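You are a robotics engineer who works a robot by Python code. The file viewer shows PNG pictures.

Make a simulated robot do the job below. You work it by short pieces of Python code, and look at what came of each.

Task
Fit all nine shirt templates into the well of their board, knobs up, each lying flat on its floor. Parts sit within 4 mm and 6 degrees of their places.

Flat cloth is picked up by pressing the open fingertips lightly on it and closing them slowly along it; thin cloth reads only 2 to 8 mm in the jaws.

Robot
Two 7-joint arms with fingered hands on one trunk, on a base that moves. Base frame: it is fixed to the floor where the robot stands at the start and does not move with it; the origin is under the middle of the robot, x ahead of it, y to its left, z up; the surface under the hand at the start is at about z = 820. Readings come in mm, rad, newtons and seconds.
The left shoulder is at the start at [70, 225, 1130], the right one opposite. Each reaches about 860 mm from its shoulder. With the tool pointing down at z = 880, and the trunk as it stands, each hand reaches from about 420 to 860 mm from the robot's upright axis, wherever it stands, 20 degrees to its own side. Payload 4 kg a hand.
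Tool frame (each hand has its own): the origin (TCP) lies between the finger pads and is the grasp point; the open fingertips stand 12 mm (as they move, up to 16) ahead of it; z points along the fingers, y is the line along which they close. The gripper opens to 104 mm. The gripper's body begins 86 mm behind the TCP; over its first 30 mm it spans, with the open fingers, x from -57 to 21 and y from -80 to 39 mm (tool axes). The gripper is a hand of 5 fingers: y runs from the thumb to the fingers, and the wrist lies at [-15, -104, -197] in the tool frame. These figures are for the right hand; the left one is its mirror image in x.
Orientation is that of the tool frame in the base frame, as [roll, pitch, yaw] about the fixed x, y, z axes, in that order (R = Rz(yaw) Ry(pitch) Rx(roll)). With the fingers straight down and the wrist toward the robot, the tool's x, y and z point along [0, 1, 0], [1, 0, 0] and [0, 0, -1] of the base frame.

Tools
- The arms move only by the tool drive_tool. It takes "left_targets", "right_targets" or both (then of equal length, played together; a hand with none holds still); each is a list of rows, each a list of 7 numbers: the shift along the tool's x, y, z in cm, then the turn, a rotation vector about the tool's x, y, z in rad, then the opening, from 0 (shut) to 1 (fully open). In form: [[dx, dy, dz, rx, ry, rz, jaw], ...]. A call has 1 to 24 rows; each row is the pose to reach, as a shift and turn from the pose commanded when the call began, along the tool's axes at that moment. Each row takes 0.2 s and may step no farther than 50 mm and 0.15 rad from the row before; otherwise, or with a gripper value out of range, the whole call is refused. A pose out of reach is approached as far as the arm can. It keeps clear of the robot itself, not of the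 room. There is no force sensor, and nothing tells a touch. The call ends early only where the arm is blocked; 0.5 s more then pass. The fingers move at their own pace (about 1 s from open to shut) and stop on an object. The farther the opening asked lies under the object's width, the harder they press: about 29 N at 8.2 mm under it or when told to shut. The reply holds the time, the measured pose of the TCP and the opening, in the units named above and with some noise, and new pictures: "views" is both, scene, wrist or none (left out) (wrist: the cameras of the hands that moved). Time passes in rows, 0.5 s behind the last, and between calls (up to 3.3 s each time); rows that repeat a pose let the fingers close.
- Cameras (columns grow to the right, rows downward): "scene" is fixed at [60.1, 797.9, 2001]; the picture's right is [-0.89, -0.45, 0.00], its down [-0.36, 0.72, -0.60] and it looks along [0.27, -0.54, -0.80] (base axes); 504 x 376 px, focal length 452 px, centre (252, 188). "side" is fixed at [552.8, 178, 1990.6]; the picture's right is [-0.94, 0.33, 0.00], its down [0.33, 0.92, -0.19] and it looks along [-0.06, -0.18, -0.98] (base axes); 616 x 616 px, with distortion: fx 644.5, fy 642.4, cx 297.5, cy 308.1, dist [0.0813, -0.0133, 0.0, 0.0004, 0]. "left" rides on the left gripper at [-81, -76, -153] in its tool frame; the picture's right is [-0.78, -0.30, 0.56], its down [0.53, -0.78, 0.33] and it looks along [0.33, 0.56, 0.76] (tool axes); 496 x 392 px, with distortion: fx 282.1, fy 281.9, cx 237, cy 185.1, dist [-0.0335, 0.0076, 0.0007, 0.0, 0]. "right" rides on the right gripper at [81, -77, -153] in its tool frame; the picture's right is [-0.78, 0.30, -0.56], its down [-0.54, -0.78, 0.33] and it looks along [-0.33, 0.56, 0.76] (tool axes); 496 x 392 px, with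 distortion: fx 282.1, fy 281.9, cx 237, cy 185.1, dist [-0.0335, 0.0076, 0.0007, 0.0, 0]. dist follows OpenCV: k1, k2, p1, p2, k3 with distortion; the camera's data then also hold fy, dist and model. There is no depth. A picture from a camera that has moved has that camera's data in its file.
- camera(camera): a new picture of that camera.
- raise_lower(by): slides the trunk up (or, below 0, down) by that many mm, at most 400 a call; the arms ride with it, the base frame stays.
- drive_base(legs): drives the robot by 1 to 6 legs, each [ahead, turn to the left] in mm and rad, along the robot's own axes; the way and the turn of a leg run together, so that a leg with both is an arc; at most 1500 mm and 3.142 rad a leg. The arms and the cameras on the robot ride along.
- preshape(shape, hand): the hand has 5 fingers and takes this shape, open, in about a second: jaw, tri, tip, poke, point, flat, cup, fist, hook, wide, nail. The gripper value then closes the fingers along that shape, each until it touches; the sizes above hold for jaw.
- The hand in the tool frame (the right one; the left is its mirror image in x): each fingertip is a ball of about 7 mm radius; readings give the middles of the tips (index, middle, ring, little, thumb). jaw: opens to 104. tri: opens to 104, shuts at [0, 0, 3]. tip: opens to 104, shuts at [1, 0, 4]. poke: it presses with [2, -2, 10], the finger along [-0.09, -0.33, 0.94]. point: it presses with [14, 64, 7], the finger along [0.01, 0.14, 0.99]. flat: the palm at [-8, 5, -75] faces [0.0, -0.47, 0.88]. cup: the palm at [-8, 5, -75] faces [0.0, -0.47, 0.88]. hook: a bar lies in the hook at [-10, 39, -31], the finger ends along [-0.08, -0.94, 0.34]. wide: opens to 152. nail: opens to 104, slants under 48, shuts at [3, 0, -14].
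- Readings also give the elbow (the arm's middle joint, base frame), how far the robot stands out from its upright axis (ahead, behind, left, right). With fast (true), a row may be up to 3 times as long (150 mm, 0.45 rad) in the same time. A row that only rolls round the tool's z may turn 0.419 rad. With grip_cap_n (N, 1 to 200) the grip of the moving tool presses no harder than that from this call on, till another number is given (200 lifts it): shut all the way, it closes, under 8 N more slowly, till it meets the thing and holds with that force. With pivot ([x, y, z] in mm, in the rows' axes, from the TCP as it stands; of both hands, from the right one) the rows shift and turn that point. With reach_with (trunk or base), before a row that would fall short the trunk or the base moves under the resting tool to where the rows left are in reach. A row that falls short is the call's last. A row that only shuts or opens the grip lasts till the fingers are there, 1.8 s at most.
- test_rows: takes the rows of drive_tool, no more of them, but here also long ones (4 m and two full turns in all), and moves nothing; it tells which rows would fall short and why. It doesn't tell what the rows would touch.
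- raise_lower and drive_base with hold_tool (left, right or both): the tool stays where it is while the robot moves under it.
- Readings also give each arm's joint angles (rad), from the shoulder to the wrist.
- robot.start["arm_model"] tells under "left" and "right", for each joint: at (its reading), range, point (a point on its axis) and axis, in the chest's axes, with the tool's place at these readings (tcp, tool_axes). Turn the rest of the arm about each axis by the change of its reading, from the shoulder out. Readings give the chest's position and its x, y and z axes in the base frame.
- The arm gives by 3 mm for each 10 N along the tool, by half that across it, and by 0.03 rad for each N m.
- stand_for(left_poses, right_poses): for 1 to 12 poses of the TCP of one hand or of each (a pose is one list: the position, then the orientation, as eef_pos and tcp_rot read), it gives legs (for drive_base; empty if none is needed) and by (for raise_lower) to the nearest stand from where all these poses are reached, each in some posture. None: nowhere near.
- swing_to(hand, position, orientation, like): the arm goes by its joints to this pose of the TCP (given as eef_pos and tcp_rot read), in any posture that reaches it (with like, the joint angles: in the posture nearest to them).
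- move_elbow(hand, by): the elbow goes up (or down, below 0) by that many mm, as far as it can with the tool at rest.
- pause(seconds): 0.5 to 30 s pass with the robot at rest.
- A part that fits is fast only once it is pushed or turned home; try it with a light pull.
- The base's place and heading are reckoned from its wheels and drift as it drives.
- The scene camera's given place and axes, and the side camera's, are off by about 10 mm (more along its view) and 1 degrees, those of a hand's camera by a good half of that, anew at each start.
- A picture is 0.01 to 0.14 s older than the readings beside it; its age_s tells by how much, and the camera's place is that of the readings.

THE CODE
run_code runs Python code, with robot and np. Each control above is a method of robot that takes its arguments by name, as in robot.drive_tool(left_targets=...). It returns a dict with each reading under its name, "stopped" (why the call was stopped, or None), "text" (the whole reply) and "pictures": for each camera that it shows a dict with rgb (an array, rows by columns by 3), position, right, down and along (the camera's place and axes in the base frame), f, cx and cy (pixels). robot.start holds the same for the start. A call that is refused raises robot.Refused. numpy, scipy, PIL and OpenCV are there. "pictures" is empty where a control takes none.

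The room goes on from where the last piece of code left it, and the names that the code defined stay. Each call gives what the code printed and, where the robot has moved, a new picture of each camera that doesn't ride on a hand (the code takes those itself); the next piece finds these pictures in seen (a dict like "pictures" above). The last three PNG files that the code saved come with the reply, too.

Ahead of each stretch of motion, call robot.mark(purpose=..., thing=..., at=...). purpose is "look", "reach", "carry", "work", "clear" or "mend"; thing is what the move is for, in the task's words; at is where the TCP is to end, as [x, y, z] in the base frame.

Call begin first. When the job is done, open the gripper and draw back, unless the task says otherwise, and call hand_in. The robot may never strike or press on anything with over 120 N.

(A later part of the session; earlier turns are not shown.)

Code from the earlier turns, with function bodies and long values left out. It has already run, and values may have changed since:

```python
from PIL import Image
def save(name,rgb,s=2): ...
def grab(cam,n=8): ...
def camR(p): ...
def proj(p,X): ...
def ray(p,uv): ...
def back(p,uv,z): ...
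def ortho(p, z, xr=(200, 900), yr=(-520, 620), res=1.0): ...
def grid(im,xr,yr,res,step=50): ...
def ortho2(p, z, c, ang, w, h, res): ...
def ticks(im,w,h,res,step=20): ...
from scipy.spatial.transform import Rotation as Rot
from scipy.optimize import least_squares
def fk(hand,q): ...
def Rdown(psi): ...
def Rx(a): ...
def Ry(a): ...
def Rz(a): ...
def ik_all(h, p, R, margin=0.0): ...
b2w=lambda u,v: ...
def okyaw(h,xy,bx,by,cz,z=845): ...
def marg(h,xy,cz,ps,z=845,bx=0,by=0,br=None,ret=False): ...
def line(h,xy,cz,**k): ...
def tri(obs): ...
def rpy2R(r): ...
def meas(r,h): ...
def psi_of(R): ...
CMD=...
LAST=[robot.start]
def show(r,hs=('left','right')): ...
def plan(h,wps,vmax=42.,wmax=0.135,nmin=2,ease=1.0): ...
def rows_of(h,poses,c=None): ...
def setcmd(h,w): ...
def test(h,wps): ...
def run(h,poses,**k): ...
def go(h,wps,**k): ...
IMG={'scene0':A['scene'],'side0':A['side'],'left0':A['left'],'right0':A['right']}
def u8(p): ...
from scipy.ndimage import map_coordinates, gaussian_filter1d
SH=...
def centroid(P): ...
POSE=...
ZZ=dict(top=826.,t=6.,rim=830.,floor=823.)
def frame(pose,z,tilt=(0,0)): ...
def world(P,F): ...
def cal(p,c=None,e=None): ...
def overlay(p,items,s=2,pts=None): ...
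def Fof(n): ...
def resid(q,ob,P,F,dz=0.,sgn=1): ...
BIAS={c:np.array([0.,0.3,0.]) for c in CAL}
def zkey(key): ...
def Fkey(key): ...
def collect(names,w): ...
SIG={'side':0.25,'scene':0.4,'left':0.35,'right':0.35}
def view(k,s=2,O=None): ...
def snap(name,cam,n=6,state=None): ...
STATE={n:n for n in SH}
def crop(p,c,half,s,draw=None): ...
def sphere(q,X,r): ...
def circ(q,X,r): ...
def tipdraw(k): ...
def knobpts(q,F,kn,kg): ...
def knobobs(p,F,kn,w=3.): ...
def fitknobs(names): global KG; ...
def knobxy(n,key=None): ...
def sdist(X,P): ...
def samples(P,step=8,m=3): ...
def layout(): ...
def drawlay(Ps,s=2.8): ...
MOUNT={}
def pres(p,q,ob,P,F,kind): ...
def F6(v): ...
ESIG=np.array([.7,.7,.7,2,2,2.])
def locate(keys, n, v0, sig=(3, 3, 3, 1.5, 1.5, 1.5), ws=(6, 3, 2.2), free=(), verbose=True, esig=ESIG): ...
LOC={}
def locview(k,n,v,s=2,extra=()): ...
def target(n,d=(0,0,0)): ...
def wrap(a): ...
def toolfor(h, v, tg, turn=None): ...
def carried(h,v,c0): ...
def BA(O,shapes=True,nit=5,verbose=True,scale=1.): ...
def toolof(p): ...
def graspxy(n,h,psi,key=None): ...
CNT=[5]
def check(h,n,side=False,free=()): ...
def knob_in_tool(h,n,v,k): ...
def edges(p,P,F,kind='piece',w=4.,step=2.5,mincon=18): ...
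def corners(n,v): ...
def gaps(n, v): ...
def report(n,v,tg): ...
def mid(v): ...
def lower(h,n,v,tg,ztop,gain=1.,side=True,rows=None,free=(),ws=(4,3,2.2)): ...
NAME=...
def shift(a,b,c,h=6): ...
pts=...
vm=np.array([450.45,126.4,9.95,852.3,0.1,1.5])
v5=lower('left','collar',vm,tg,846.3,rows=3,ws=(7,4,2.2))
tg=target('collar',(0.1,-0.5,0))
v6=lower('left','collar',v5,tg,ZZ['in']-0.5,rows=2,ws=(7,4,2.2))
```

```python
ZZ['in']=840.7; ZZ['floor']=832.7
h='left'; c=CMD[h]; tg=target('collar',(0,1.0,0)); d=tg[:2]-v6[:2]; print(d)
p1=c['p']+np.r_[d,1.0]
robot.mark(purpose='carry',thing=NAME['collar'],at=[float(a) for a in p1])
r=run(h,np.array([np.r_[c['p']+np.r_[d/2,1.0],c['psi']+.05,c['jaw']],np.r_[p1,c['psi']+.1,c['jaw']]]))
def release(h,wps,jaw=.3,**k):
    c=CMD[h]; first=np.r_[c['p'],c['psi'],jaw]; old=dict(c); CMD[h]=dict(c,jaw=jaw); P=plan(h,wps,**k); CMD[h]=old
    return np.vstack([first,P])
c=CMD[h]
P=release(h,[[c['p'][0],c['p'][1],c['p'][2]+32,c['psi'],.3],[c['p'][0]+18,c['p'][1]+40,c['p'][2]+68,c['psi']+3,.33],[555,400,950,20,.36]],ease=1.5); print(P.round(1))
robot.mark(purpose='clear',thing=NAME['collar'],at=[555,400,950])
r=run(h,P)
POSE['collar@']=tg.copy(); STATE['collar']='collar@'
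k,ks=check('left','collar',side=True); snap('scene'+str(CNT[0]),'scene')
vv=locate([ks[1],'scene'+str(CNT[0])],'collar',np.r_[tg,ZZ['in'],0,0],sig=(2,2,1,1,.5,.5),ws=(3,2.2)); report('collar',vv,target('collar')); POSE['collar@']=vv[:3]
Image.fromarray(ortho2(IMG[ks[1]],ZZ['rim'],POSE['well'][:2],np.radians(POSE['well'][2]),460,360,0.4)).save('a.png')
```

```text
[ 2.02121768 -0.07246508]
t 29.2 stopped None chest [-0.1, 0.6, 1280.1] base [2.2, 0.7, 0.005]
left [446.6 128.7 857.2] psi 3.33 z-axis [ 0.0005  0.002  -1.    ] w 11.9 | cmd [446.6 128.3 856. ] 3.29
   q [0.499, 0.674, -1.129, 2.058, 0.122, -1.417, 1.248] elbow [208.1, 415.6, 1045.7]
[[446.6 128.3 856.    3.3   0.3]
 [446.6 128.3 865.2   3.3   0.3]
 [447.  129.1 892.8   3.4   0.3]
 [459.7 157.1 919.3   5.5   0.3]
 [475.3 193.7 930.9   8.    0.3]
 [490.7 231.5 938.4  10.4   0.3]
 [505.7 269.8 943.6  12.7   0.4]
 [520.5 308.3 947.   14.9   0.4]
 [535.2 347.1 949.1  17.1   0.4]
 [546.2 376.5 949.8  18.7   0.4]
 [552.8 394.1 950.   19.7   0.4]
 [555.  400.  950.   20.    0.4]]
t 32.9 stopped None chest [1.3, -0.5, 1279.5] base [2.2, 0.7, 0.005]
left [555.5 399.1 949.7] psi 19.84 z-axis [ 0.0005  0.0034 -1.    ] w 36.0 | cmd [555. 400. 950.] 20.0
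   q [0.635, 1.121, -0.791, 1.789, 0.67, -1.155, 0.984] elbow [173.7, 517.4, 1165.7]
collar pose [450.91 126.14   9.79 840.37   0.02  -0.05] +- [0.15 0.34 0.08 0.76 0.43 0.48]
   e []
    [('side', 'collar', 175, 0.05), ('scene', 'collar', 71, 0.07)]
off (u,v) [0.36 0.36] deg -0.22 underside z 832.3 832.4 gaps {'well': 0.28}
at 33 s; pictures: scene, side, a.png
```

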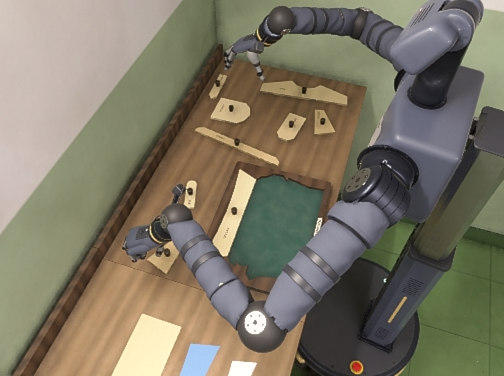

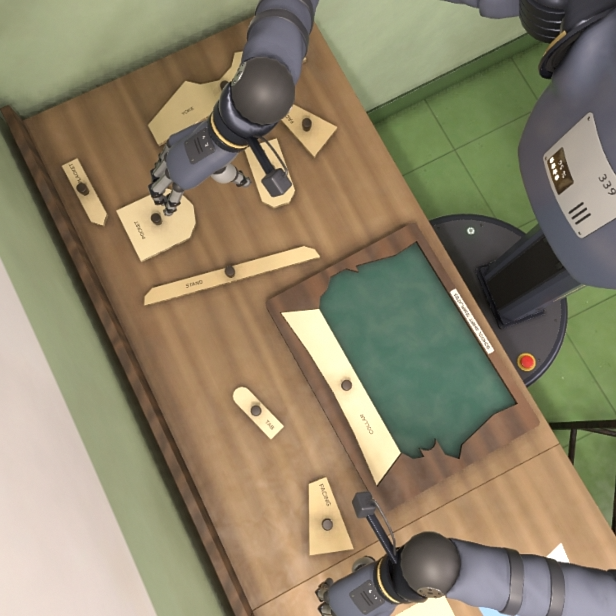

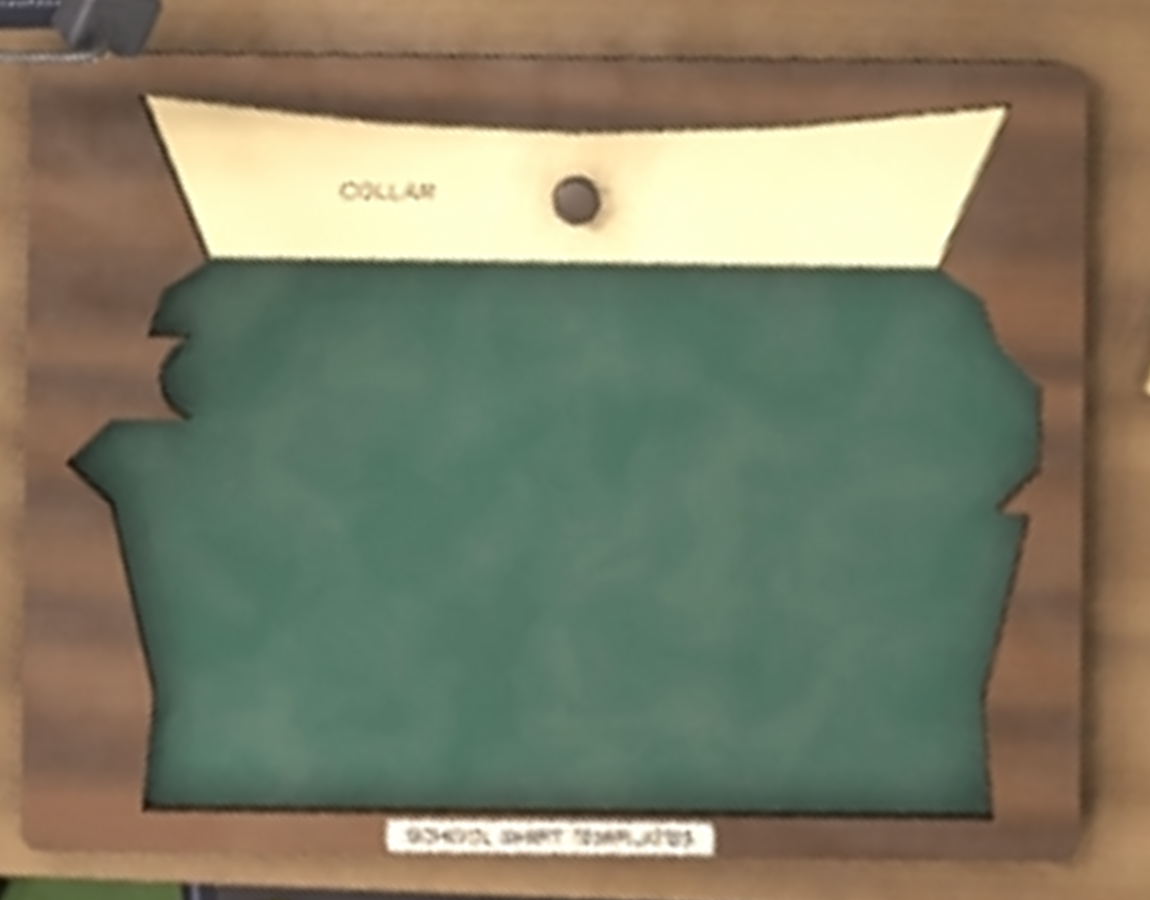

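```python
CH=np.array([0,0,1280.])
def wallgap(X): return (X[...,1]+680-0.13*X[...,0])/1.008
def backgap(X): return (795-0.128*X[...,1]-X[...,0])/1.008
qa=np.array(LAST[0]['right_joint angles'])
for ps,z in((-15,960),(-15,1000),(0,1000)):
    q,E=ik_all('right',np.array([579,-140,z])-CH,Rdown(np.radians(ps)),0.25); ok=(q[:,5]<0)&(q[:,2]>-1.6)&(q[:,2]<0)
    q=q[ok];E=E[ok]; o=np.argsort(np.abs(q-qa)[:,:4].sum(1))[:1]
    for i in o:
        print(ps,z,q[i].round(2),(E[i]+CH).round())
        for s in np.linspace(0,1,9):
            p,R,pts,ax=fk('right',qa+(q[i]-qa)*s); p=p+CH; cam=p+R@[81,-77,-153]
            print('   ',p.round(),'cam',cam.round(),'back',round(backgap(p)),'wall',round(wallgap(p)),'zaxis',R[:,2].round(2))
test('right',[[579,-140,960,-15,.4],[579,-140,845,-15,.4],[579,-140,900,-15,.4],[500,-20,900,40,.4],[406,118,900,88,.4],[406,118,856,88,.4],[406,118,900,88,.4],[476,-496,900,15,.4],[476,-496,845,15,.4],[476,-496,900,15,.4],[400,-200,900,50,.4],[233,88,900,101,.4],[233,88,856,101,.4]])
```

```text
-15 960 [ 1.    0.59 -1.21  1.78  0.49 -1.53  1.32] [ 313. -392. 1131.]
    [ 568. -187. 1112.] cam [ 491. -106. 1265.] back 249 wall 416 zaxis [-0. -0. -1.]
    [ 540.  -60. 1127.] cam [ 505.  -92. 1310.] back 260 wall 546 zaxis [-0.17  0.63 -0.76]
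    [ 521.   21. 1197.] cam [ 541. -117. 1325.] back 270 wall 628 zaxis [-0.22  0.97 -0.11]
    [ 544.   37. 1275.] cam [ 579. -149. 1281.] back 244 wall 641 zaxis [0.08 0.85 0.51]
    [ 606.    4. 1304.] cam [ 581. -153. 1200.] back 187 wall 600 zaxis [0.6  0.44 0.68]
    [ 669.  -48. 1261.] cam [ 546. -121. 1137.] back 131 wall 541 zaxis [0.96 0.02 0.27]
    [ 693.  -93. 1162.] cam [ 509.  -76. 1119.] back 113 wall 493 zaxis [ 0.91 -0.18 -0.38]
    [ 660. -122. 1049.] cam [ 505.  -45. 1126.] back 149 wall 469 zaxis [ 0.49 -0.14 -0.86]
    [ 579. -140.  960.] cam [ 526.  -42. 1113.] back 232 wall 461 zaxis [ 0.  0. -1.]
-15 1000 [ 1.07  0.6  -1.19  1.82  0.56 -1.59  1.31] [ 323. -395. 1151.]
    [ 568. -187. 1112.] cam [ 491. -106. 1265.] back 249 wall 416 zaxis [-0. -0. -1.]
    [ 539.  -57. 1134.] cam [ 502.  -92. 1316.] back 261 wall 548 zaxis [-0.16  0.64 -0.75]
    [ 518.   23. 1212.] cam [ 537. -118. 1337.] back 272 wall 631 zaxis [-0.22  0.97 -0.09]
    [ 540.   36. 1298.] cam [ 575. -150. 1299.] back 249 wall 641 zaxis [0.06 0.83 0.55]
    [ 602.   -0. 1334.] cam [ 579. -152. 1223.] back 191 wall 597 zaxis [0.58 0.4  0.71]
    [ 667.  -53. 1294.] cam [ 545. -119. 1164.] back 134 wall 536 zaxis [ 0.96 -0.01  0.29]
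    [ 692.  -96. 1197.] cam [ 509.  -74. 1151.] back 114 wall 490 zaxis [ 0.91 -0.19 -0.37]
    [ 660. -123. 1086.] cam [ 505.  -44. 1162.] back 150 wall 468 zaxis [ 0.5  -0.14 -0.86]
    [ 579. -140. 1000.] cam [ 526.  -42. 1153.] back 232 wall 461 zaxis [ 0.  0. -1.]
0 1000 [ 1.07  0.67 -1.19  1.84  0.65 -1.41  1.07] [ 310. -416. 1157.]
    [ 568. -187. 1112.] cam [ 491. -106. 1265.] back 249 wall 416 zaxis [-0. -0. -1.]
    [ 536.  -64. 1129.] cam [ 500.  -94. 1313.] back 265 wall 542 zaxis [-0.18  0.61 -0.77]
    [ 512.   14. 1202.] cam [ 534. -119. 1335.] back 279 wall 622 zaxis [-0.25  0.96 -0.15]
    [ 530.   31. 1286.] cam [ 571. -154. 1302.] back 259 wall 636 zaxis [0.01 0.87 0.49]
    [ 590.   -2. 1325.] cam [ 579. -164. 1229.] back 203 wall 597 zaxis [0.52 0.49 0.7 ]
    [ 656.  -53. 1292.] cam [ 548. -142. 1165.] back 144 wall 537 zaxis [0.93 0.08 0.35]
    [ 686.  -97. 1199.] cam [ 506. -102. 1143.] back 120 wall 489 zaxis [ 0.94 -0.14 -0.3 ]
    [ 659. -125. 1088.] cam [ 489.  -70. 1153.] back 151 wall 466 zaxis [ 0.55 -0.13 -0.83]
    [ 579. -140. 1000.] cam [ 502.  -59. 1153.] back 232 wall 461 zaxis [ 0.  0. -1.]
right hand would fall short: row 8, 9, 10, 11 (row 8: joint 3, 7 at its end (1 is at the shoulder); short by 132.0 mm and 0.262 rad; another posture of the arm reaches the last pose; with reach_with the robot looks for a place from which the rows are in reach)
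right fingertips at the last pose, as now bent (base frame): [[216.0, 143.0, 853.0], [233.0, 147.0, 852.0], [249.0, 151.0, 856.0], [265.0, 151.0, 875.0], [245.0, 29.0, 854.0]]
at 33 s; pictures: scene, side
```

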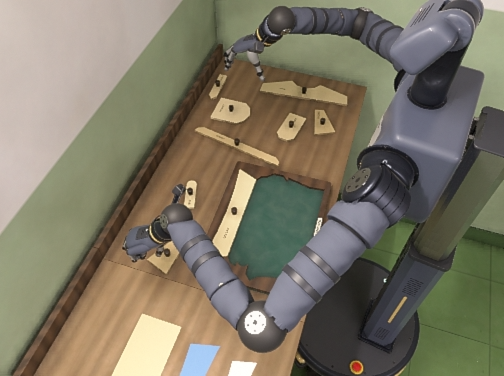

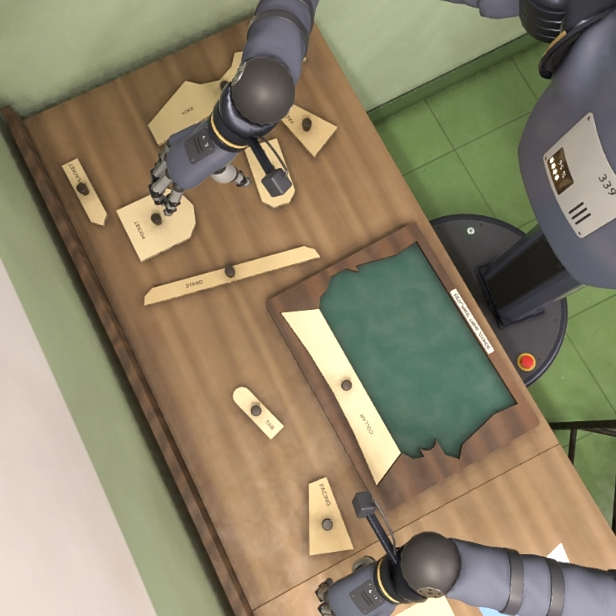

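```python
h='right'
robot.mark(purpose='reach',thing=NAME['stand'],at=[579,-140,1000])
r=robot.preshape(shape='tip',hand='right'); print(r['right_fingertips'])
tgt=[579,-140,1000,-20]
try:
    r=robot.swing_to(hand='right',position=tgt[:3],orientation=[float(a) for a in Rot.from_matrix(Rdown(np.radians(tgt[3]))).as_euler('xyz')],like=[1.07,0.6,-1.19,1.82,0.53,-1.62,1.38])
    setcmd('right',tgt+[1.]); show(r); print(r['right_fingertips'])
    k,ks=check('right','stand',side=True); print(k); Image.fromarray(view(k,2)).save('a.png')
except robot.Refused as e: print('refused',e)
```

```text
[[-0.5, 57.6, 2.1], [-8.9, -4.2, -42.0], [-24.7, -7.3, -52.8], [-35.8, -8.7, -57.6], [-0.2, -58.5, 2.3]]
t 40.0 stopped None chest [-0.5, 0.1, 1281.4] base [2.2, 0.7, 0.005]
left [555.3 398.9 949.3] psi 19.84 z-axis [ 0.0005  0.0034 -1.    ] w 36.0 | cmd [555. 400. 950.] 20.0
   q [0.632, 1.119, -0.794, 1.789, 0.665, -1.152, 0.988] elbow [173.1, 513.8, 1162.0]
right [ 578.9 -139.3  998.8] psi -20.10 z-axis [-0.0035 -0.0019 -1.    ] w 97.4 | cmd [ 579. -140. 1000.] -20.0
   q [1.033, 0.55, -1.14, 1.806, 0.508, -1.681, 1.353] elbow [323.3, -384.1, 1139.9]
[[-0.5, 57.6, 2.1], [-9.4, -3.4, -47.1], [-25.1, -7.6, -54.3], [-35.4, -9.4, -60.8], [-0.5, -59.6, 1.6]]
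right16
at 45 s; pictures: scene, side, a.png
```

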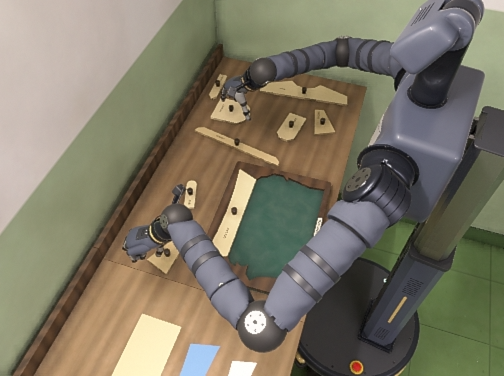

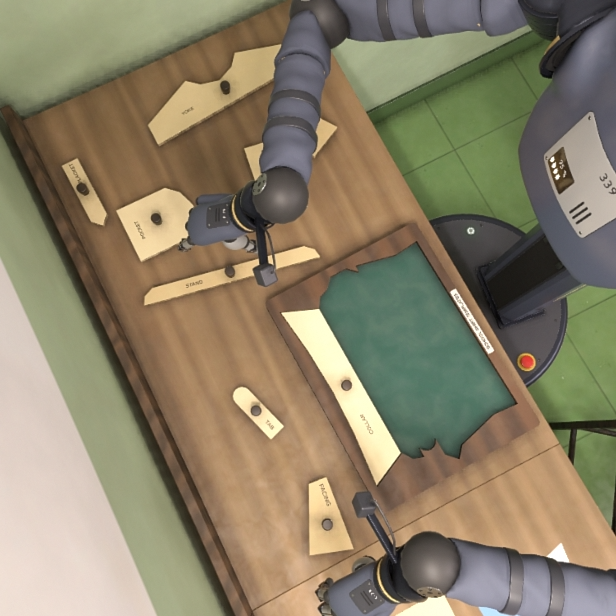

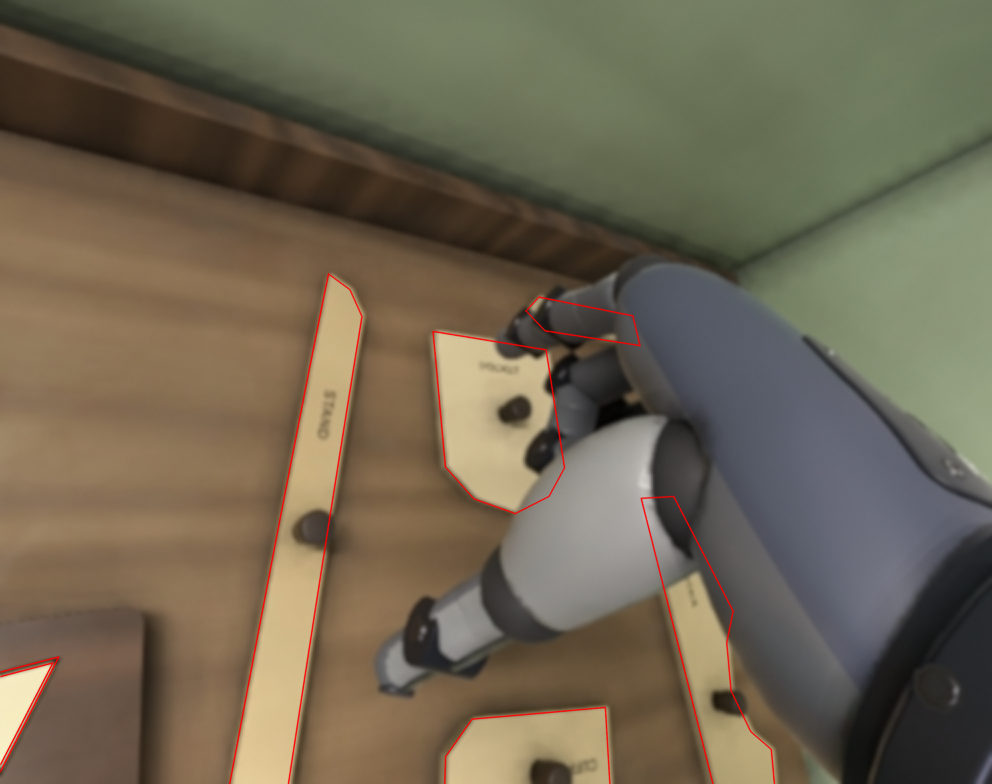

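```python
test('right',[[579,-140,880,-65,.4],[579,-140,845,-65,.4],[579,-140,900,-65,.4],[500,-20,900,-15,.4],[406,118,900,38,.4],[406,118,856,38,.4],[406,118,900,38,.4],[476,-496,900,15,.4],[476,-496,845,15,.4],[476,-496,900,15,.4],[400,-200,900,50,.4],[233,88,900,101,.4],[233,88,856,101,.4]])
K=knobxy('stand'); robot.mark(purpose='reach',thing=NAME['stand'],at=[K[0],K[1],880])
r=go('right',[[K[0],K[1],880,-65,.36]],ease=1.3); print(r['right_fingertips'])
k,ks=check('right','stand',side=True); print(k)
names=['side0','side1','side2','side4','side15','side16','side17','scene0','scene1','scene2','scene4','scene15','left0','left1','left2','left3','left4','left6','left15','right0','right16','right17']
def BAall(names,w=2.5,**k):
    O=collect(names,w); O=[o for o in O if o[3]!='floor' and not(o[3]=='rim' and any(key and '@' in key for key in IMG[o[0]]['state'].values()))]
    zf=ZZ['in']; ZZ['floor']=ZZ['in']-8; BA(O,**k); ZZ['floor']=ZZ['in']-8; return O
O=BAall(names,4,scale=2,verbose=False,nit=3); O=BAall(names)
Image.fromarray(view(k,2,O)).save('a.png')
p=IMG[k]; print(p['e'].round(1),IMG['right16']['e'].round(1),IMG['right0']['e'].round(1))
```

```text
every row is in reach
right fingertips at the last pose, as now bent (base frame): [[222.0, 145.0, 854.0], [243.0, 86.0, 903.0], [259.0, 86.0, 911.0], [270.0, 86.0, 917.0], [244.0, 29.0, 854.0]]
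t 49.0 stopped None chest [-0.0, -0.4, 1278.9] base [2.2, 0.7, 0.005]
right [ 577.7 -140.1  879.4] psi -65.02 z-axis [-0.0025  0.0006 -1.    ] w 36.5 | cmd [ 579.5 -140.6  880. ] -65.0
   q [0.876, 0.258, -1.134, 1.354, 0.281, -1.894, 1.953] elbow [324.6, -294.3, 1077.3]
[[-0.5, 25.0, 4.1], [-9.4, -3.4, -47.1], [-25.1, -7.6, -54.3], [-36.4, -7.6, -61.9], [-0.2, -26.6, 3.1]]
right17
{'side0': 0.04, 'side1': 0.04, 'side2': 0.04, 'side4': 0.04, 'side15': 0.04, 'side16': 0.04, 'side17': 0.04, 'scene0': 0.06, 'scene1': 0.06, 'scene2': 0.06, 'scene4': 0.06, 'scene15': 0.06, 'left0': 0.05, 'left1': 0.06, 'left2': 0.04, 'left3': 0.05, 'left4': 0.04, 'left6': 0.04, 'left15': 0.06, 'right0': 0.07, 'right16': 0.06, 'right17': 0.06}
scene [ 1.6  4.6  2.  -3.1 -5.8  0.8] +- [2.5 2.6 2.5 1.6 1.8 1.6] [ 0.1   0.21 -0.04]
side [-1.3  2.1 -5.4 -0.3  3.5  7.8] +- [2.4 2.2 2.  1.8 2.  1.5] [ 0.1   0.06 -0.02]
left [ 1.2 -2.8  9.9 -6.4  4.4 -8.9] +- [0.9 0.7 1.1 1.3 1.1 1.3] [ 0.24 -0.01  0.19]
right [ 2.4 -0.6 -0.   5.6  0.9 -1. ] +- [1.2 0.8 1.2 2.1 1.6 1.7] [0.24 0.04 0.  ]
{'top': (828.59, 1.37), 't': (6.0, 30.0), 'rim': (840.71, 1.38), 'floor': (831.78, 2.04), 'in': (839.78, 1.78)}
   F1 [558.52 329.77 182.15] [0.38 0.4  0.16]
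   F2 [ 350.09 -375.91   20.76] [1.17 1.18 0.29]
   collar [319.12 393.87 -80.3 ] [0.46 0.44 0.09]
   collar1 [319.98 395.05 -80.44] [0.58 0.5  0.13]
   collar2 [350.53 395.53 -80.26] [0.47 0.43 0.11]
   collar@ [450.53 126.08   9.66] [0.5  0.49 0.1 ]
   cuff [ 444.74 -307.01  179.49] [1.03 1.03 0.2 ]
   placket [ 789.22 -383.75    9.76] [1.22 1.27 0.16]
   pocket [ 676.45 -282.59    8.14] [1.02 1.01 0.18]
   stand [ 578.57 -140.86  -92.94] [0.81 0.77 0.1 ]
   tab [ 612.34  116.27 -154.38] [0.52 0.55 0.19]
   well [343.67 107.73   9.89] [0.56 0.52 0.09]
   yoke [ 474.47 -502.85  -76.73] [1.31 1.39 0.13]
[ 0.1 -0.  -0.2  0.4  0.5  0.2] [-0.3  0.2  0.3  0.3  1.  -0.5] [ 0.2 -0.2 -0.1 -0.4 -1.4  0.2]
at 49 s; pictures: scene, side, a.png
```

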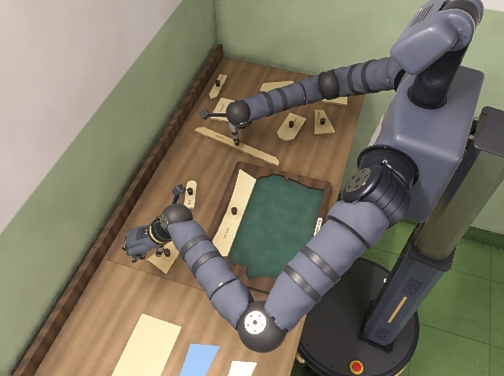

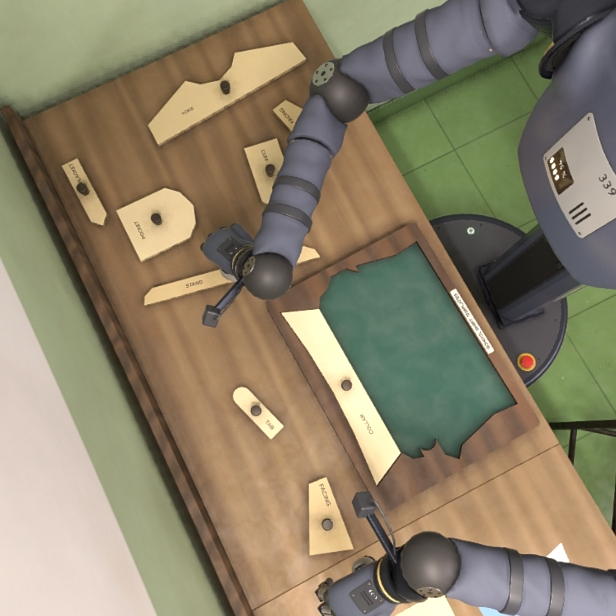

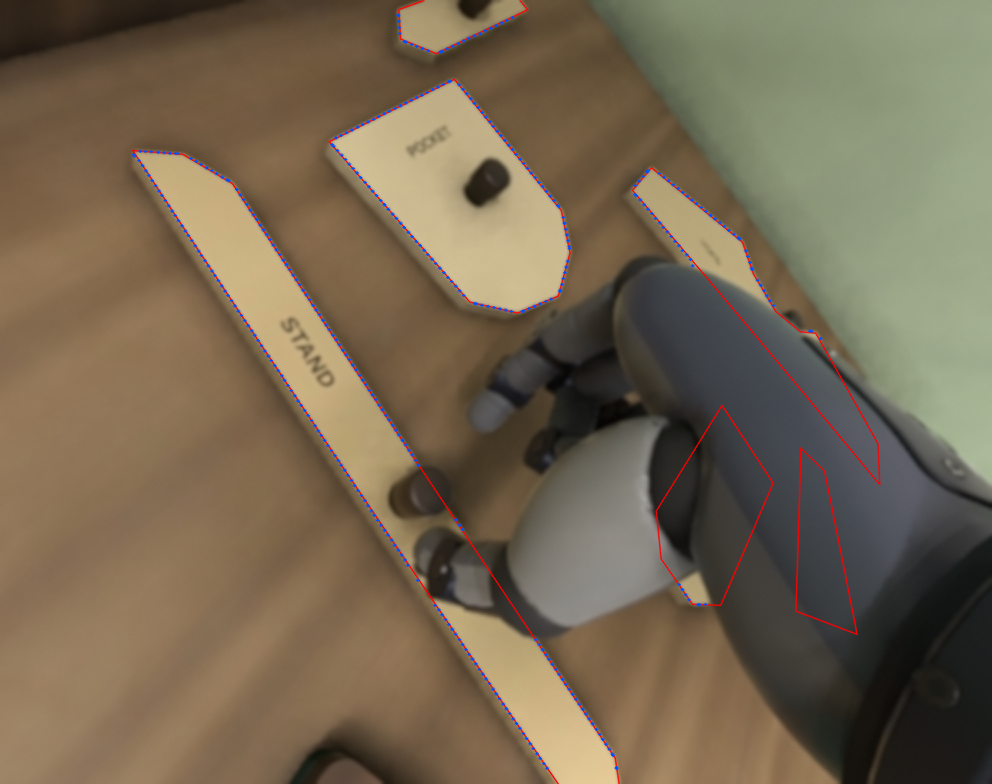

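```python
ZZ['in']=840.5; ZZ['floor']=832.5
ms=[]
for kk in('right0','right16','right17'):
    p=IMG[kk]; T,R=p['tool']; ms.append((R.T@(np.array(p['position'])-T),camR(p)@R)); print(kk,ms[-1][0].round(1),Rot.from_matrix(ms[-1][1]@ms[0][1].T).as_rotvec().round(4))
MOUNT['right']=(np.array([81.,-76.9,-152.5]),Rot.from_matrix([m[1] for m in ms]).mean().as_matrix())
fitknobs(names); layout()
GC={'left':np.array([-0.7,0.8,0]),'right':np.array([0.,-0.3,0])}
def v_of(n): key=STATE[n]; return np.r_[POSE[key],ZZ[zkey(key)],0,0]
a=knob_in_tool('right','stand',v_of('stand'),k)
def centre(h,a,dz=0.,gain=1.):
    c=CMD[h]; d=c['R']@np.r_[(a[:2]-GC[h][:2])*gain,0]; return c['p']+d+[0,0,dz]
p1=centre('right',a); p1[2]=844.5; print(p1)
robot.mark(purpose='reach',thing=NAME['stand'],at=[float(x) for x in p1])
r=go('right',[[*p1,-65,.34]],vmax=22); print(r['right_fingertips'])
k,ks=check('right','stand')
v=locate(ks,'stand',v_of('stand'),sig=(.3,.3,.2,.1,.1,.1)); a=knob_in_tool('right','stand',v,k)
p=IMG[k]; p['tool']=toolof(p)
def tipdraw(k,idx=(0,4)):
    p=IMG[k]; q=cal(p); T,R=toolof(p); return [(sphere(q,T+R@p['tips'][i],7),(255,0,0)) for i in idx]
Image.fromarray(crop(p,(236,248),60,8,tipdraw(k))).save('a.png')
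```

```text
right0 [  80.3  -77.3 -152.8] [0. 0. 0.]
right16 [  80.2  -76.3 -153.7] [-0.0014 -0.0027  0.0004]
right17 [  83.3  -75.3 -152.3] [-0.0012 -0.0019 -0.0003]
knob h,r_top,r_base [20.43  9.52  7.26] 0.17 {'collar': ([0.2, -2.5], 12), 'stand': ([-0.0, 0.2], 16), 'pocket': ([0.5, 0.1], 18), 'cuff': ([0.1, -0.1], 6), 'F1': ([4.5, 0.3], 15), 'F2': ([-4.2, 0.5], 10), 'yoke': ([0.3, -6.3], 13), 'tab': ([-1.4, 0.2], 16), 'placket': ([-0.0, -0.1], 16)}
gap 1.72 spread [-0.47 -0.03  0.04  0.22] {'collar': [-0.0, 107.8], 'stand': [0.0, 62.8], 'pocket': [-0.1, -14.1], 'cuff': [120.2, 14.2], 'F1': [123.8, -48.2], 'F2': [-123.9, -48.2], 'yoke': [-0.1, -107.6], 'tab': [-109.3, 31.1], 'placket': [-124.9, -2.8]}
tool [ 580.46 -140.41  879.42] -65.03 [-0.0024  0.0007 -1.    ] knob in tool [-1.9  -0.08 38.84]
[ 577.85085295 -141.62285402  844.5       ]
t 50.0 stopped None chest [-0.0, -0.3, 1279.2] base [2.2, 0.7, 0.005]
right [ 577.4 -141.6  843.5] psi -64.90 z-axis [-0.0025  0.0006 -1.    ] w 34.9 | cmd [ 577.9 -141.6  844.5] -65.0
   q [0.845, 0.246, -1.169, 1.279, 0.269, -1.806, 1.981] elbow [320.6, -291.0, 1070.4]
[[-0.5, 25.0, 4.1], [-9.4, -3.4, -47.1], [-25.1, -7.6, -54.3], [-36.1, -7.9, -60.7], [-0.5, -26.7, 3.5]]
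stand pose [ 578.48 -140.87  -92.93  828.57    0.01    0.02] +- [0.25 0.23 0.09 0.1  0.1  0.09]
   e [[-1.1, -0.2, -1.1, -0.6, 1.4, 0.2]]
    [('right', 'stand', 276, 0.06), ('right', 'pocket', 147, 0.07), ('right', 'yoke', 114, 0.04)]
tool [ 579.   -141.71  843.67] -64.83 [-0.0023  0.0017 -1.    ] knob in tool [-0.18 -0.73  3.1 ]
at 50 s; pictures: scene, side, a.png
```

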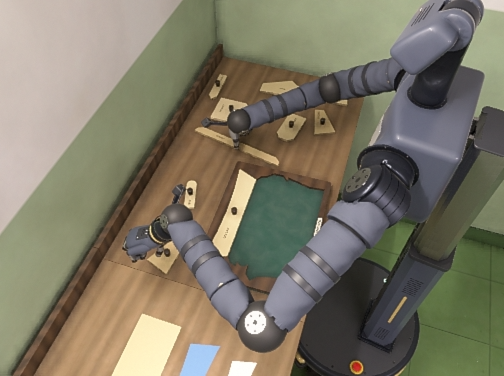

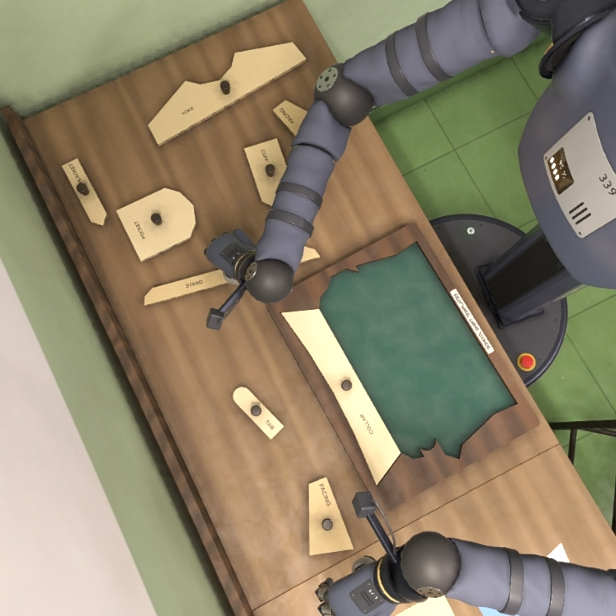

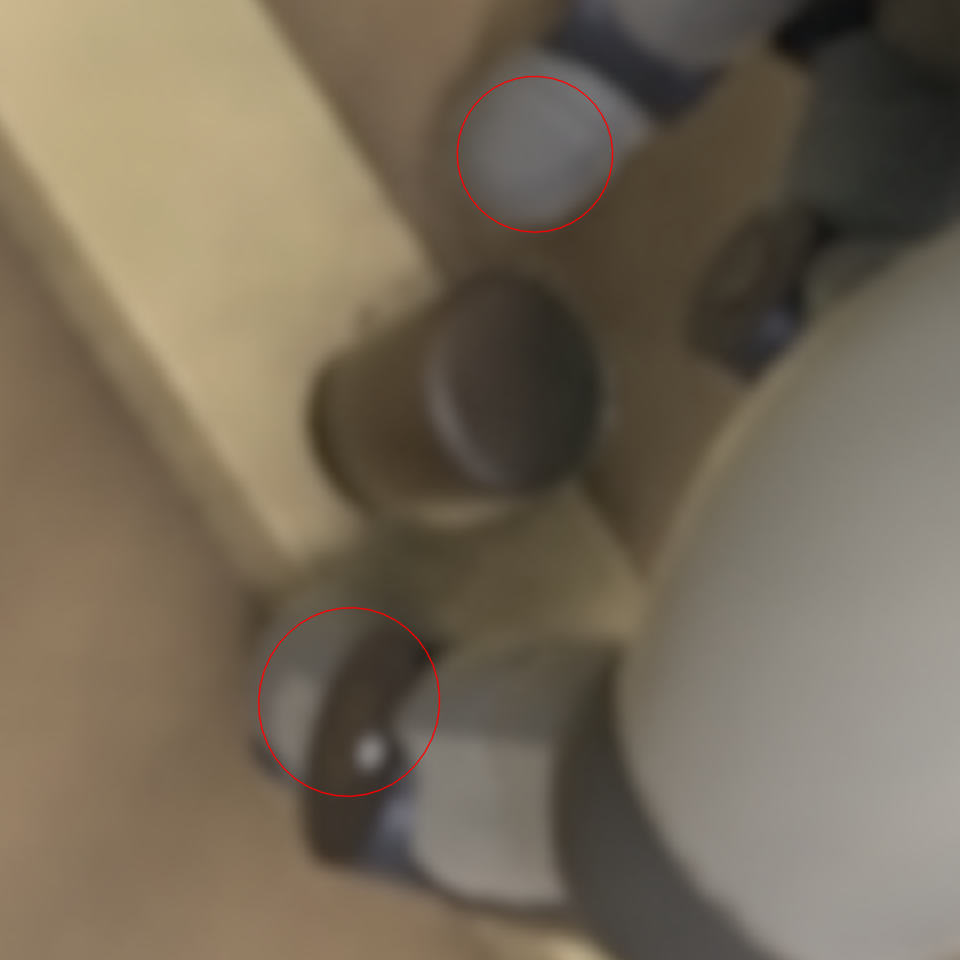

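```python
h='right'; c=CMD[h]; JG=.115
robot.mark(purpose='reach',thing=NAME['stand'],at=[float(x) for x in c['p']])
r=run(h,np.array([np.r_[c['p'],c['psi'],j] for j in(.2,JG)])); print(r['right_fingertips'][0],r['right_fingertips'][4])
v0=v_of('stand'); STATE['stand']=None
k,ks=check(h,'stand',side=True); v=locate(ks,'stand',v0,sig=(3,3,3,.5,.5,.5)); a=knob_in_tool(h,'stand',v,k)
if abs(a[0])<2 and r['right_gripper_width']>11:
    c0=dict(CMD[h]); p0=c0['p']; robot.mark(purpose='carry',thing=NAME['stand'],at=[p0[0],p0[1],p0[2]+45])
    r=go(h,[[p0[0],p0[1],p0[2]+45,c0['psi'],JG]],vmax=20); print(r['right_fingertips'][0],r['right_fingertips'][4])
    k,ks=check(h,'stand',side=True); v1=carried(h,v,c0); print('expected',v1.round(2))
    v1=locate(ks,'stand',v1,sig=(3,3,3,1.5,3,3),ws=(9,5,3,2.2)); a=knob_in_tool(h,'stand',v1,k)
    Image.fromarray(locview(k,'stand',v1,2)).save('a.png')
```

```text
t 51.5 stopped None chest [-0.0, -0.3, 1279.2] base [2.2, 0.7, 0.005]
right [ 577.6 -141.9  843.9] psi -64.90 z-axis [-0.0025  0.0006 -1.    ] w 16.8 | cmd [ 577.9 -141.6  844.5] -65.0
   q [0.845, 0.246, -1.169, 1.281, 0.269, -1.808, 1.981] elbow [318.9, -286.6, 1066.5]
[0.7, 12.1, 3.6] [0.3, -13.8, 1.9]
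stand pose [ 579.21 -141.74  -91.35  828.41    0.4     0.05] +- [0.42 0.27 0.14 0.42 0.37 0.23]
   e [[-1.1, -0.0, -1.1, -0.7, 1.5, 0.3]]
    [('right', 'stand', 287, 0.07), ('right', 'pocket', 147, 0.06), ('right', 'yoke', 113, 0.04), ('side', 'stand', 88, 0.06)]
tool [ 579.09 -141.83  844.06] -64.86 [-0.0013  0.001  -1.    ] knob in tool [0.05 0.3  3.65]
t 52.8 stopped None chest [0.1, -0.5, 1279.2] base [2.2, 0.7, 0.005]
right [ 577.2 -141.3  889.1] psi -64.90 z-axis [-0.0025  0.0006 -1.    ] w 16.8 | cmd [ 577.9 -141.6  889.5] -65.0
   q [0.883, 0.271, -1.127, 1.386, 0.29, -1.916, 1.95] elbow [324.0, -295.7, 1082.2]
[0.7, 12.8, 2.5] [0.9, -14.9, 2.2]
expected [ 579.21 -141.74  -91.35  873.41    0.4     0.05]
stand pose [ 579.93 -139.95  -95.4   874.28  -15.96    1.98] +- [0.61 0.41 0.15 0.92 1.48 0.36]
   e [[-0.6, -0.4, 0.9, 0.2, 3.5, 1.2]]
    [('right', 'stand', 289, 0.18), ('right', 'pocket', 135, 0.24), ('right', 'cuff', 14, 0.64), ('right', 'yoke', 53, 0.04), ('right', 'placket', 36, 0.04), ('side', 'stand', 93, 0.3)]
tool [ 578.58 -143.57  889.45] -64.79 [-0.0033  0.004  -1.    ] knob in tool [ 4.46 -5.27  3.59]
at 53 s; pictures: scene, side, a.png
```

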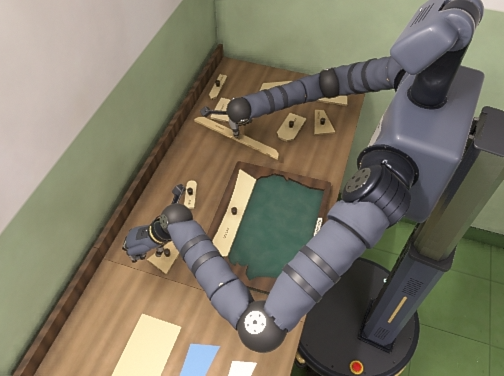

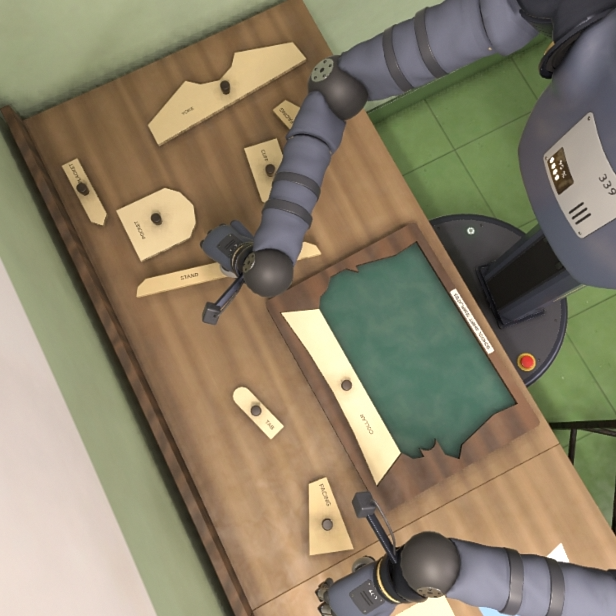

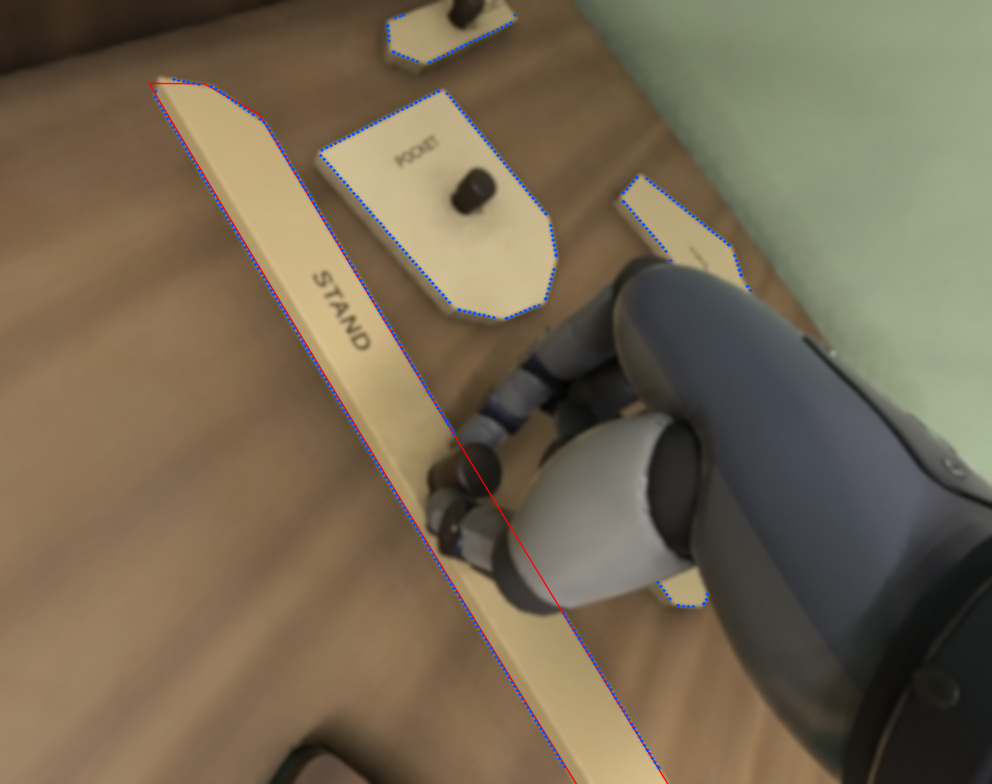

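```python
def pres(p,q,ob,P,F,kind):
    c=p['cam']; b=BIAS[c]; r=resid(q,ob,P,F,sgn=1 if kind=='piece' else -1); s=np.full(len(r),SIG[c])
    if kind=='piece':
        bw=np.clip(ob[:,4]*6,0,None); r=r-b[0]-b[1]*np.minimum(bw,2.5); s=s*(1+0.5*np.minimum(bw,2))
        wide=ob[:,4]*8>2.2
        if wide.any():
            r2=resid(q,ob,P,F,dz=-8.)-b[0]; low=wide&(np.abs(r2)<np.abs(r)); r=np.where(low,r2,r); s=np.where(low,s*1.5,s)
    elif kind=='rim': r=r-b[2]; s=s*1.3
    else: s=s*2
    return r/s
def locate(keys,n,v0,sig=(3,3,3,1.5,2,2),ws=(6,3,2.2),free=(),verbose=True,esig=ESIG,start=None):
    ps=[IMG[k] for k in keys]; hs=[p for p in ps if p['cam'] in('left','right')]; v0=np.array(v0,float); v=v0.copy() if start is None else np.array(start,float); sig=np.array(sig,float)
    fr0=np.array([POSE[k] for k in free],float).reshape(-1,3)
    for p in hs: p['e']=np.zeros(6)
    for w in ws:
        OB=[]
        for p in ps:
            ww=w if p['cam'] in('left','right') else min(w,5)
            if n: 
                ob=edges(p,SH[n],F6(v),'piece',w=ww)
                if w>3.5 and len(ob): ob=ob[ob[:,4]*8<2.2]
                if len(ob): OB.append((p,n,None,'piece',ob))
            for m,key in p['state'].items():
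                if key is None or m==n or(p['cam'] not in('left','right') and key not in free): continue
                kind='rim' if m=='well' else 'piece'; ob=edges(p,SH[m],Fkey(key),kind,w=min(ww,3.5))
                if n and len(ob):   # leave out what the held piece hides or borders
                    q=cal(p); F=F6(v); U=proj(q,np.vstack([world(SH[n],F),world(SH[n],F)-8*F[1][:,2]])); m_=len(SH[n])
                    ob=ob[np.minimum(sdist(ob[:,:2],U[:m_]),sdist(ob[:,:2],U[m_:]) if v[3]>ZZ['in']+2 else 99)>(2+min(w,4))]
                if len(ob)>5: OB.append((p,m,key,kind,ob))
        def f(x,split=False):
            Q={id(p):cal(p,e=x[6+6*i:12+6*i]) for i,p in enumerate(hs)}; fr=x[6+6*len(hs):].reshape(-1,3); r=[]
            for p,m,key,kind,ob in OB:
                F=F6(x[:6]) if key is None else(frame(fr[free.index(key)],ZZ[zkey(key)]) if key in free else Fkey(key))
                r.append(pres(p,Q.get(id(p)) or cal(p),ob,SH[m],F,kind))
            if split: return r
            r=np.concatenate(r+[np.zeros(1)]); k=1.2*max(1,w/2.2)**1.5; r=np.sign(r)*k*np.sqrt(np.log1p((r/k)**2))/max(1,w/3)
            return np.r_[r,3*(x[:6]-v0)/sig,3*(x[6:6+6*len(hs)].reshape(-1,6)/esig).ravel(),(fr-fr0).ravel()]
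        x=np.r_[v,np.ravel([p.get('e',np.zeros(6)) for p in hs]),np.ravel([POSE[k] for k in free])]
        s=least_squares(f,x,max_nfev=25); x=s.x; v=x[:6]
        for i,p in enumerate(hs): p['e']=x[6+6*i:12+6*i].copy()
        for i,k in enumerate(free): POSE[k]=x[6+6*len(hs):].reshape(-1,3)[i].copy()
    sd=3*np.sqrt(np.diag(np.linalg.inv(s.jac.T@s.jac)))
    if verbose:
        if n: print(n,'pose',v.round(2),'+-',sd[:6].round(2))
        print('   e',[p['e'].round(1).tolist() for p in hs])
        print('   ',[(o[0]['cam'],o[1],len(r),round(float(np.median(np.abs(r))*SIG[o[0]['cam']]),2)) for o,r in zip(OB,f(x,True))])
        for i,k in enumerate(free): print('   ',k,POSE[k].round(2),sd[6+6*len(hs):].reshape(-1,3)[i].round(2))
    LOC['OB']=OB; return v
v1=carried(h,v,c0); v1=locate(ks,'stand',v1,start=np.r_[v1[:2],-95,v1[3],0,1],ws=(9,6,4,2.6,2.2)); a=knob_in_tool(h,'stand',v1,k)
Image.fromarray(locview(k,'stand',v1,2)).save('a.png')
```

```text
stand pose [ 579.04 -141.39  -95.42  873.7     0.71    0.17] +- [0.46 0.45 0.19 0.87 0.62 0.32]
   e [[-1.5, 0.4, -0.4, -0.1, 2.2, -0.2]]
    [('right', 'stand', 258, 0.04), ('right', 'pocket', 134, 0.08), ('right', 'cuff', 13, 0.2), ('right', 'yoke', 53, 0.04), ('right', 'placket', 38, 0.08), ('side', 'stand', 95, 0.34)]
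tool [ 578.53 -141.95  889.81] -64.86 [-0.0028  0.0026 -1.    ] knob in tool [0.59 0.11 4.12]
at 53 s; pictures: a.png
```

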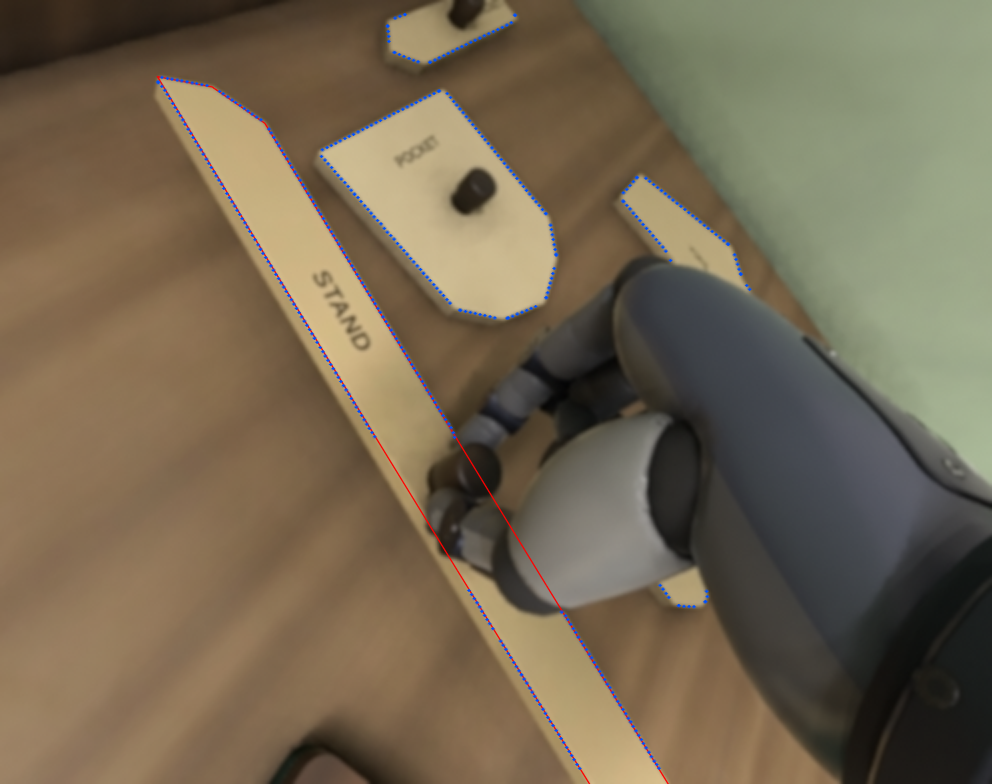

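```python
tg=target('stand'); x,y,ps=toolfor(h,v1,tg); c0=dict(CMD[h]); p0=c0['p']
zh=p0[2]+(ZZ['rim']+8+7-v1[3]); print(x,y,ps,zh)
P=plan(h,[[p0[0]-22,p0[1]+26,900,c0['psi']+11,JG],[x+2,y-8,897,ps-2,JG],[x,y,zh,ps,JG]],wmax=0.125,vmax=34,ease=1.8); print(len(P)); print(P[-6:].round(1))
robot.mark(purpose='carry',thing=NAME['stand'],at=[x,y,zh])
r=run(h,P); print(r['right_fingertips'][0],r['right_fingertips'][4])
k,ks=check(h,'stand',side=True)
v2=carried(h,v1,c0); print('expected',v2.round(2))
v2=locate(ks,'stand',v2,sig=(3,3,5,1.5,2,2),ws=(14,9,6,4,2.6,2.2)); a=knob_in_tool(h,'stand',v2,k); report('stand',v2,tg)
Image.fromarray(locview(k,'stand',v2,2)).save('a.png'); Image.fromarray(locview(ks[1],'stand',v2,3)[700:1600,700:1600]).save('b.png')
```

```text
406.03682602824205 117.38733862208038 40.30259723808484 871.5118183982555
19
[[429.7  67.7 898.6  23.1   0.1]
 [419.3  85.5 898.2  30.    0.1]
 [410.6 102.5 897.5  36.2   0.1]
 [406.7 114.  887.8  39.5   0.1]
 [406.1 116.6 875.6  40.2   0.1]
 [406.  117.4 871.5  40.3   0.1]]
t 56.9 stopped None chest [0.9, 1.2, 1279.0] base [2.2, 0.7, 0.005]
right [406.8 116.6 871.1] psi 40.29 z-axis [ 0.0017 -0.0011 -1.    ] w 16.0 | cmd [406.  117.4 871.5] 40.3
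   q [0.946, 0.199, -1.62, 1.796, 0.389, -1.178, 1.035] elbow [332.5, -271.2, 1089.5]
[0.7, 12.8, 2.5] [-0.3, -13.6, 2.2]
expected [405.5  118.47   9.89 855.71  -0.35   0.64]
stand pose [405.93 116.89  13.72 854.98  -0.94   0.76] +- [0.15 0.36 0.07 0.34 0.2  0.66]
   e [[-0.3, 0.3, 0.7, 1.3, 0.2, 0.2]]
    [('right', 'stand', 209, 0.07), ('right', 'collar', 135, 0.09), ('right', 'F1', 65, 0.04), ('right', 'well', 20, 0.17), ('side', 'stand', 118, 0.11)]
tool [405.36 117.1  871.41] 40.22 [ 0.0011 -0.0025 -1.    ] knob in tool [-0.55  0.79  4.44]
off (u,v) [1.64 0.15] deg 3.84 underside z 844.9 849.4 gaps {'collar': -7.4, 'well': -8.39}
at 57 s; pictures: scene, side, a.png, b.png
```

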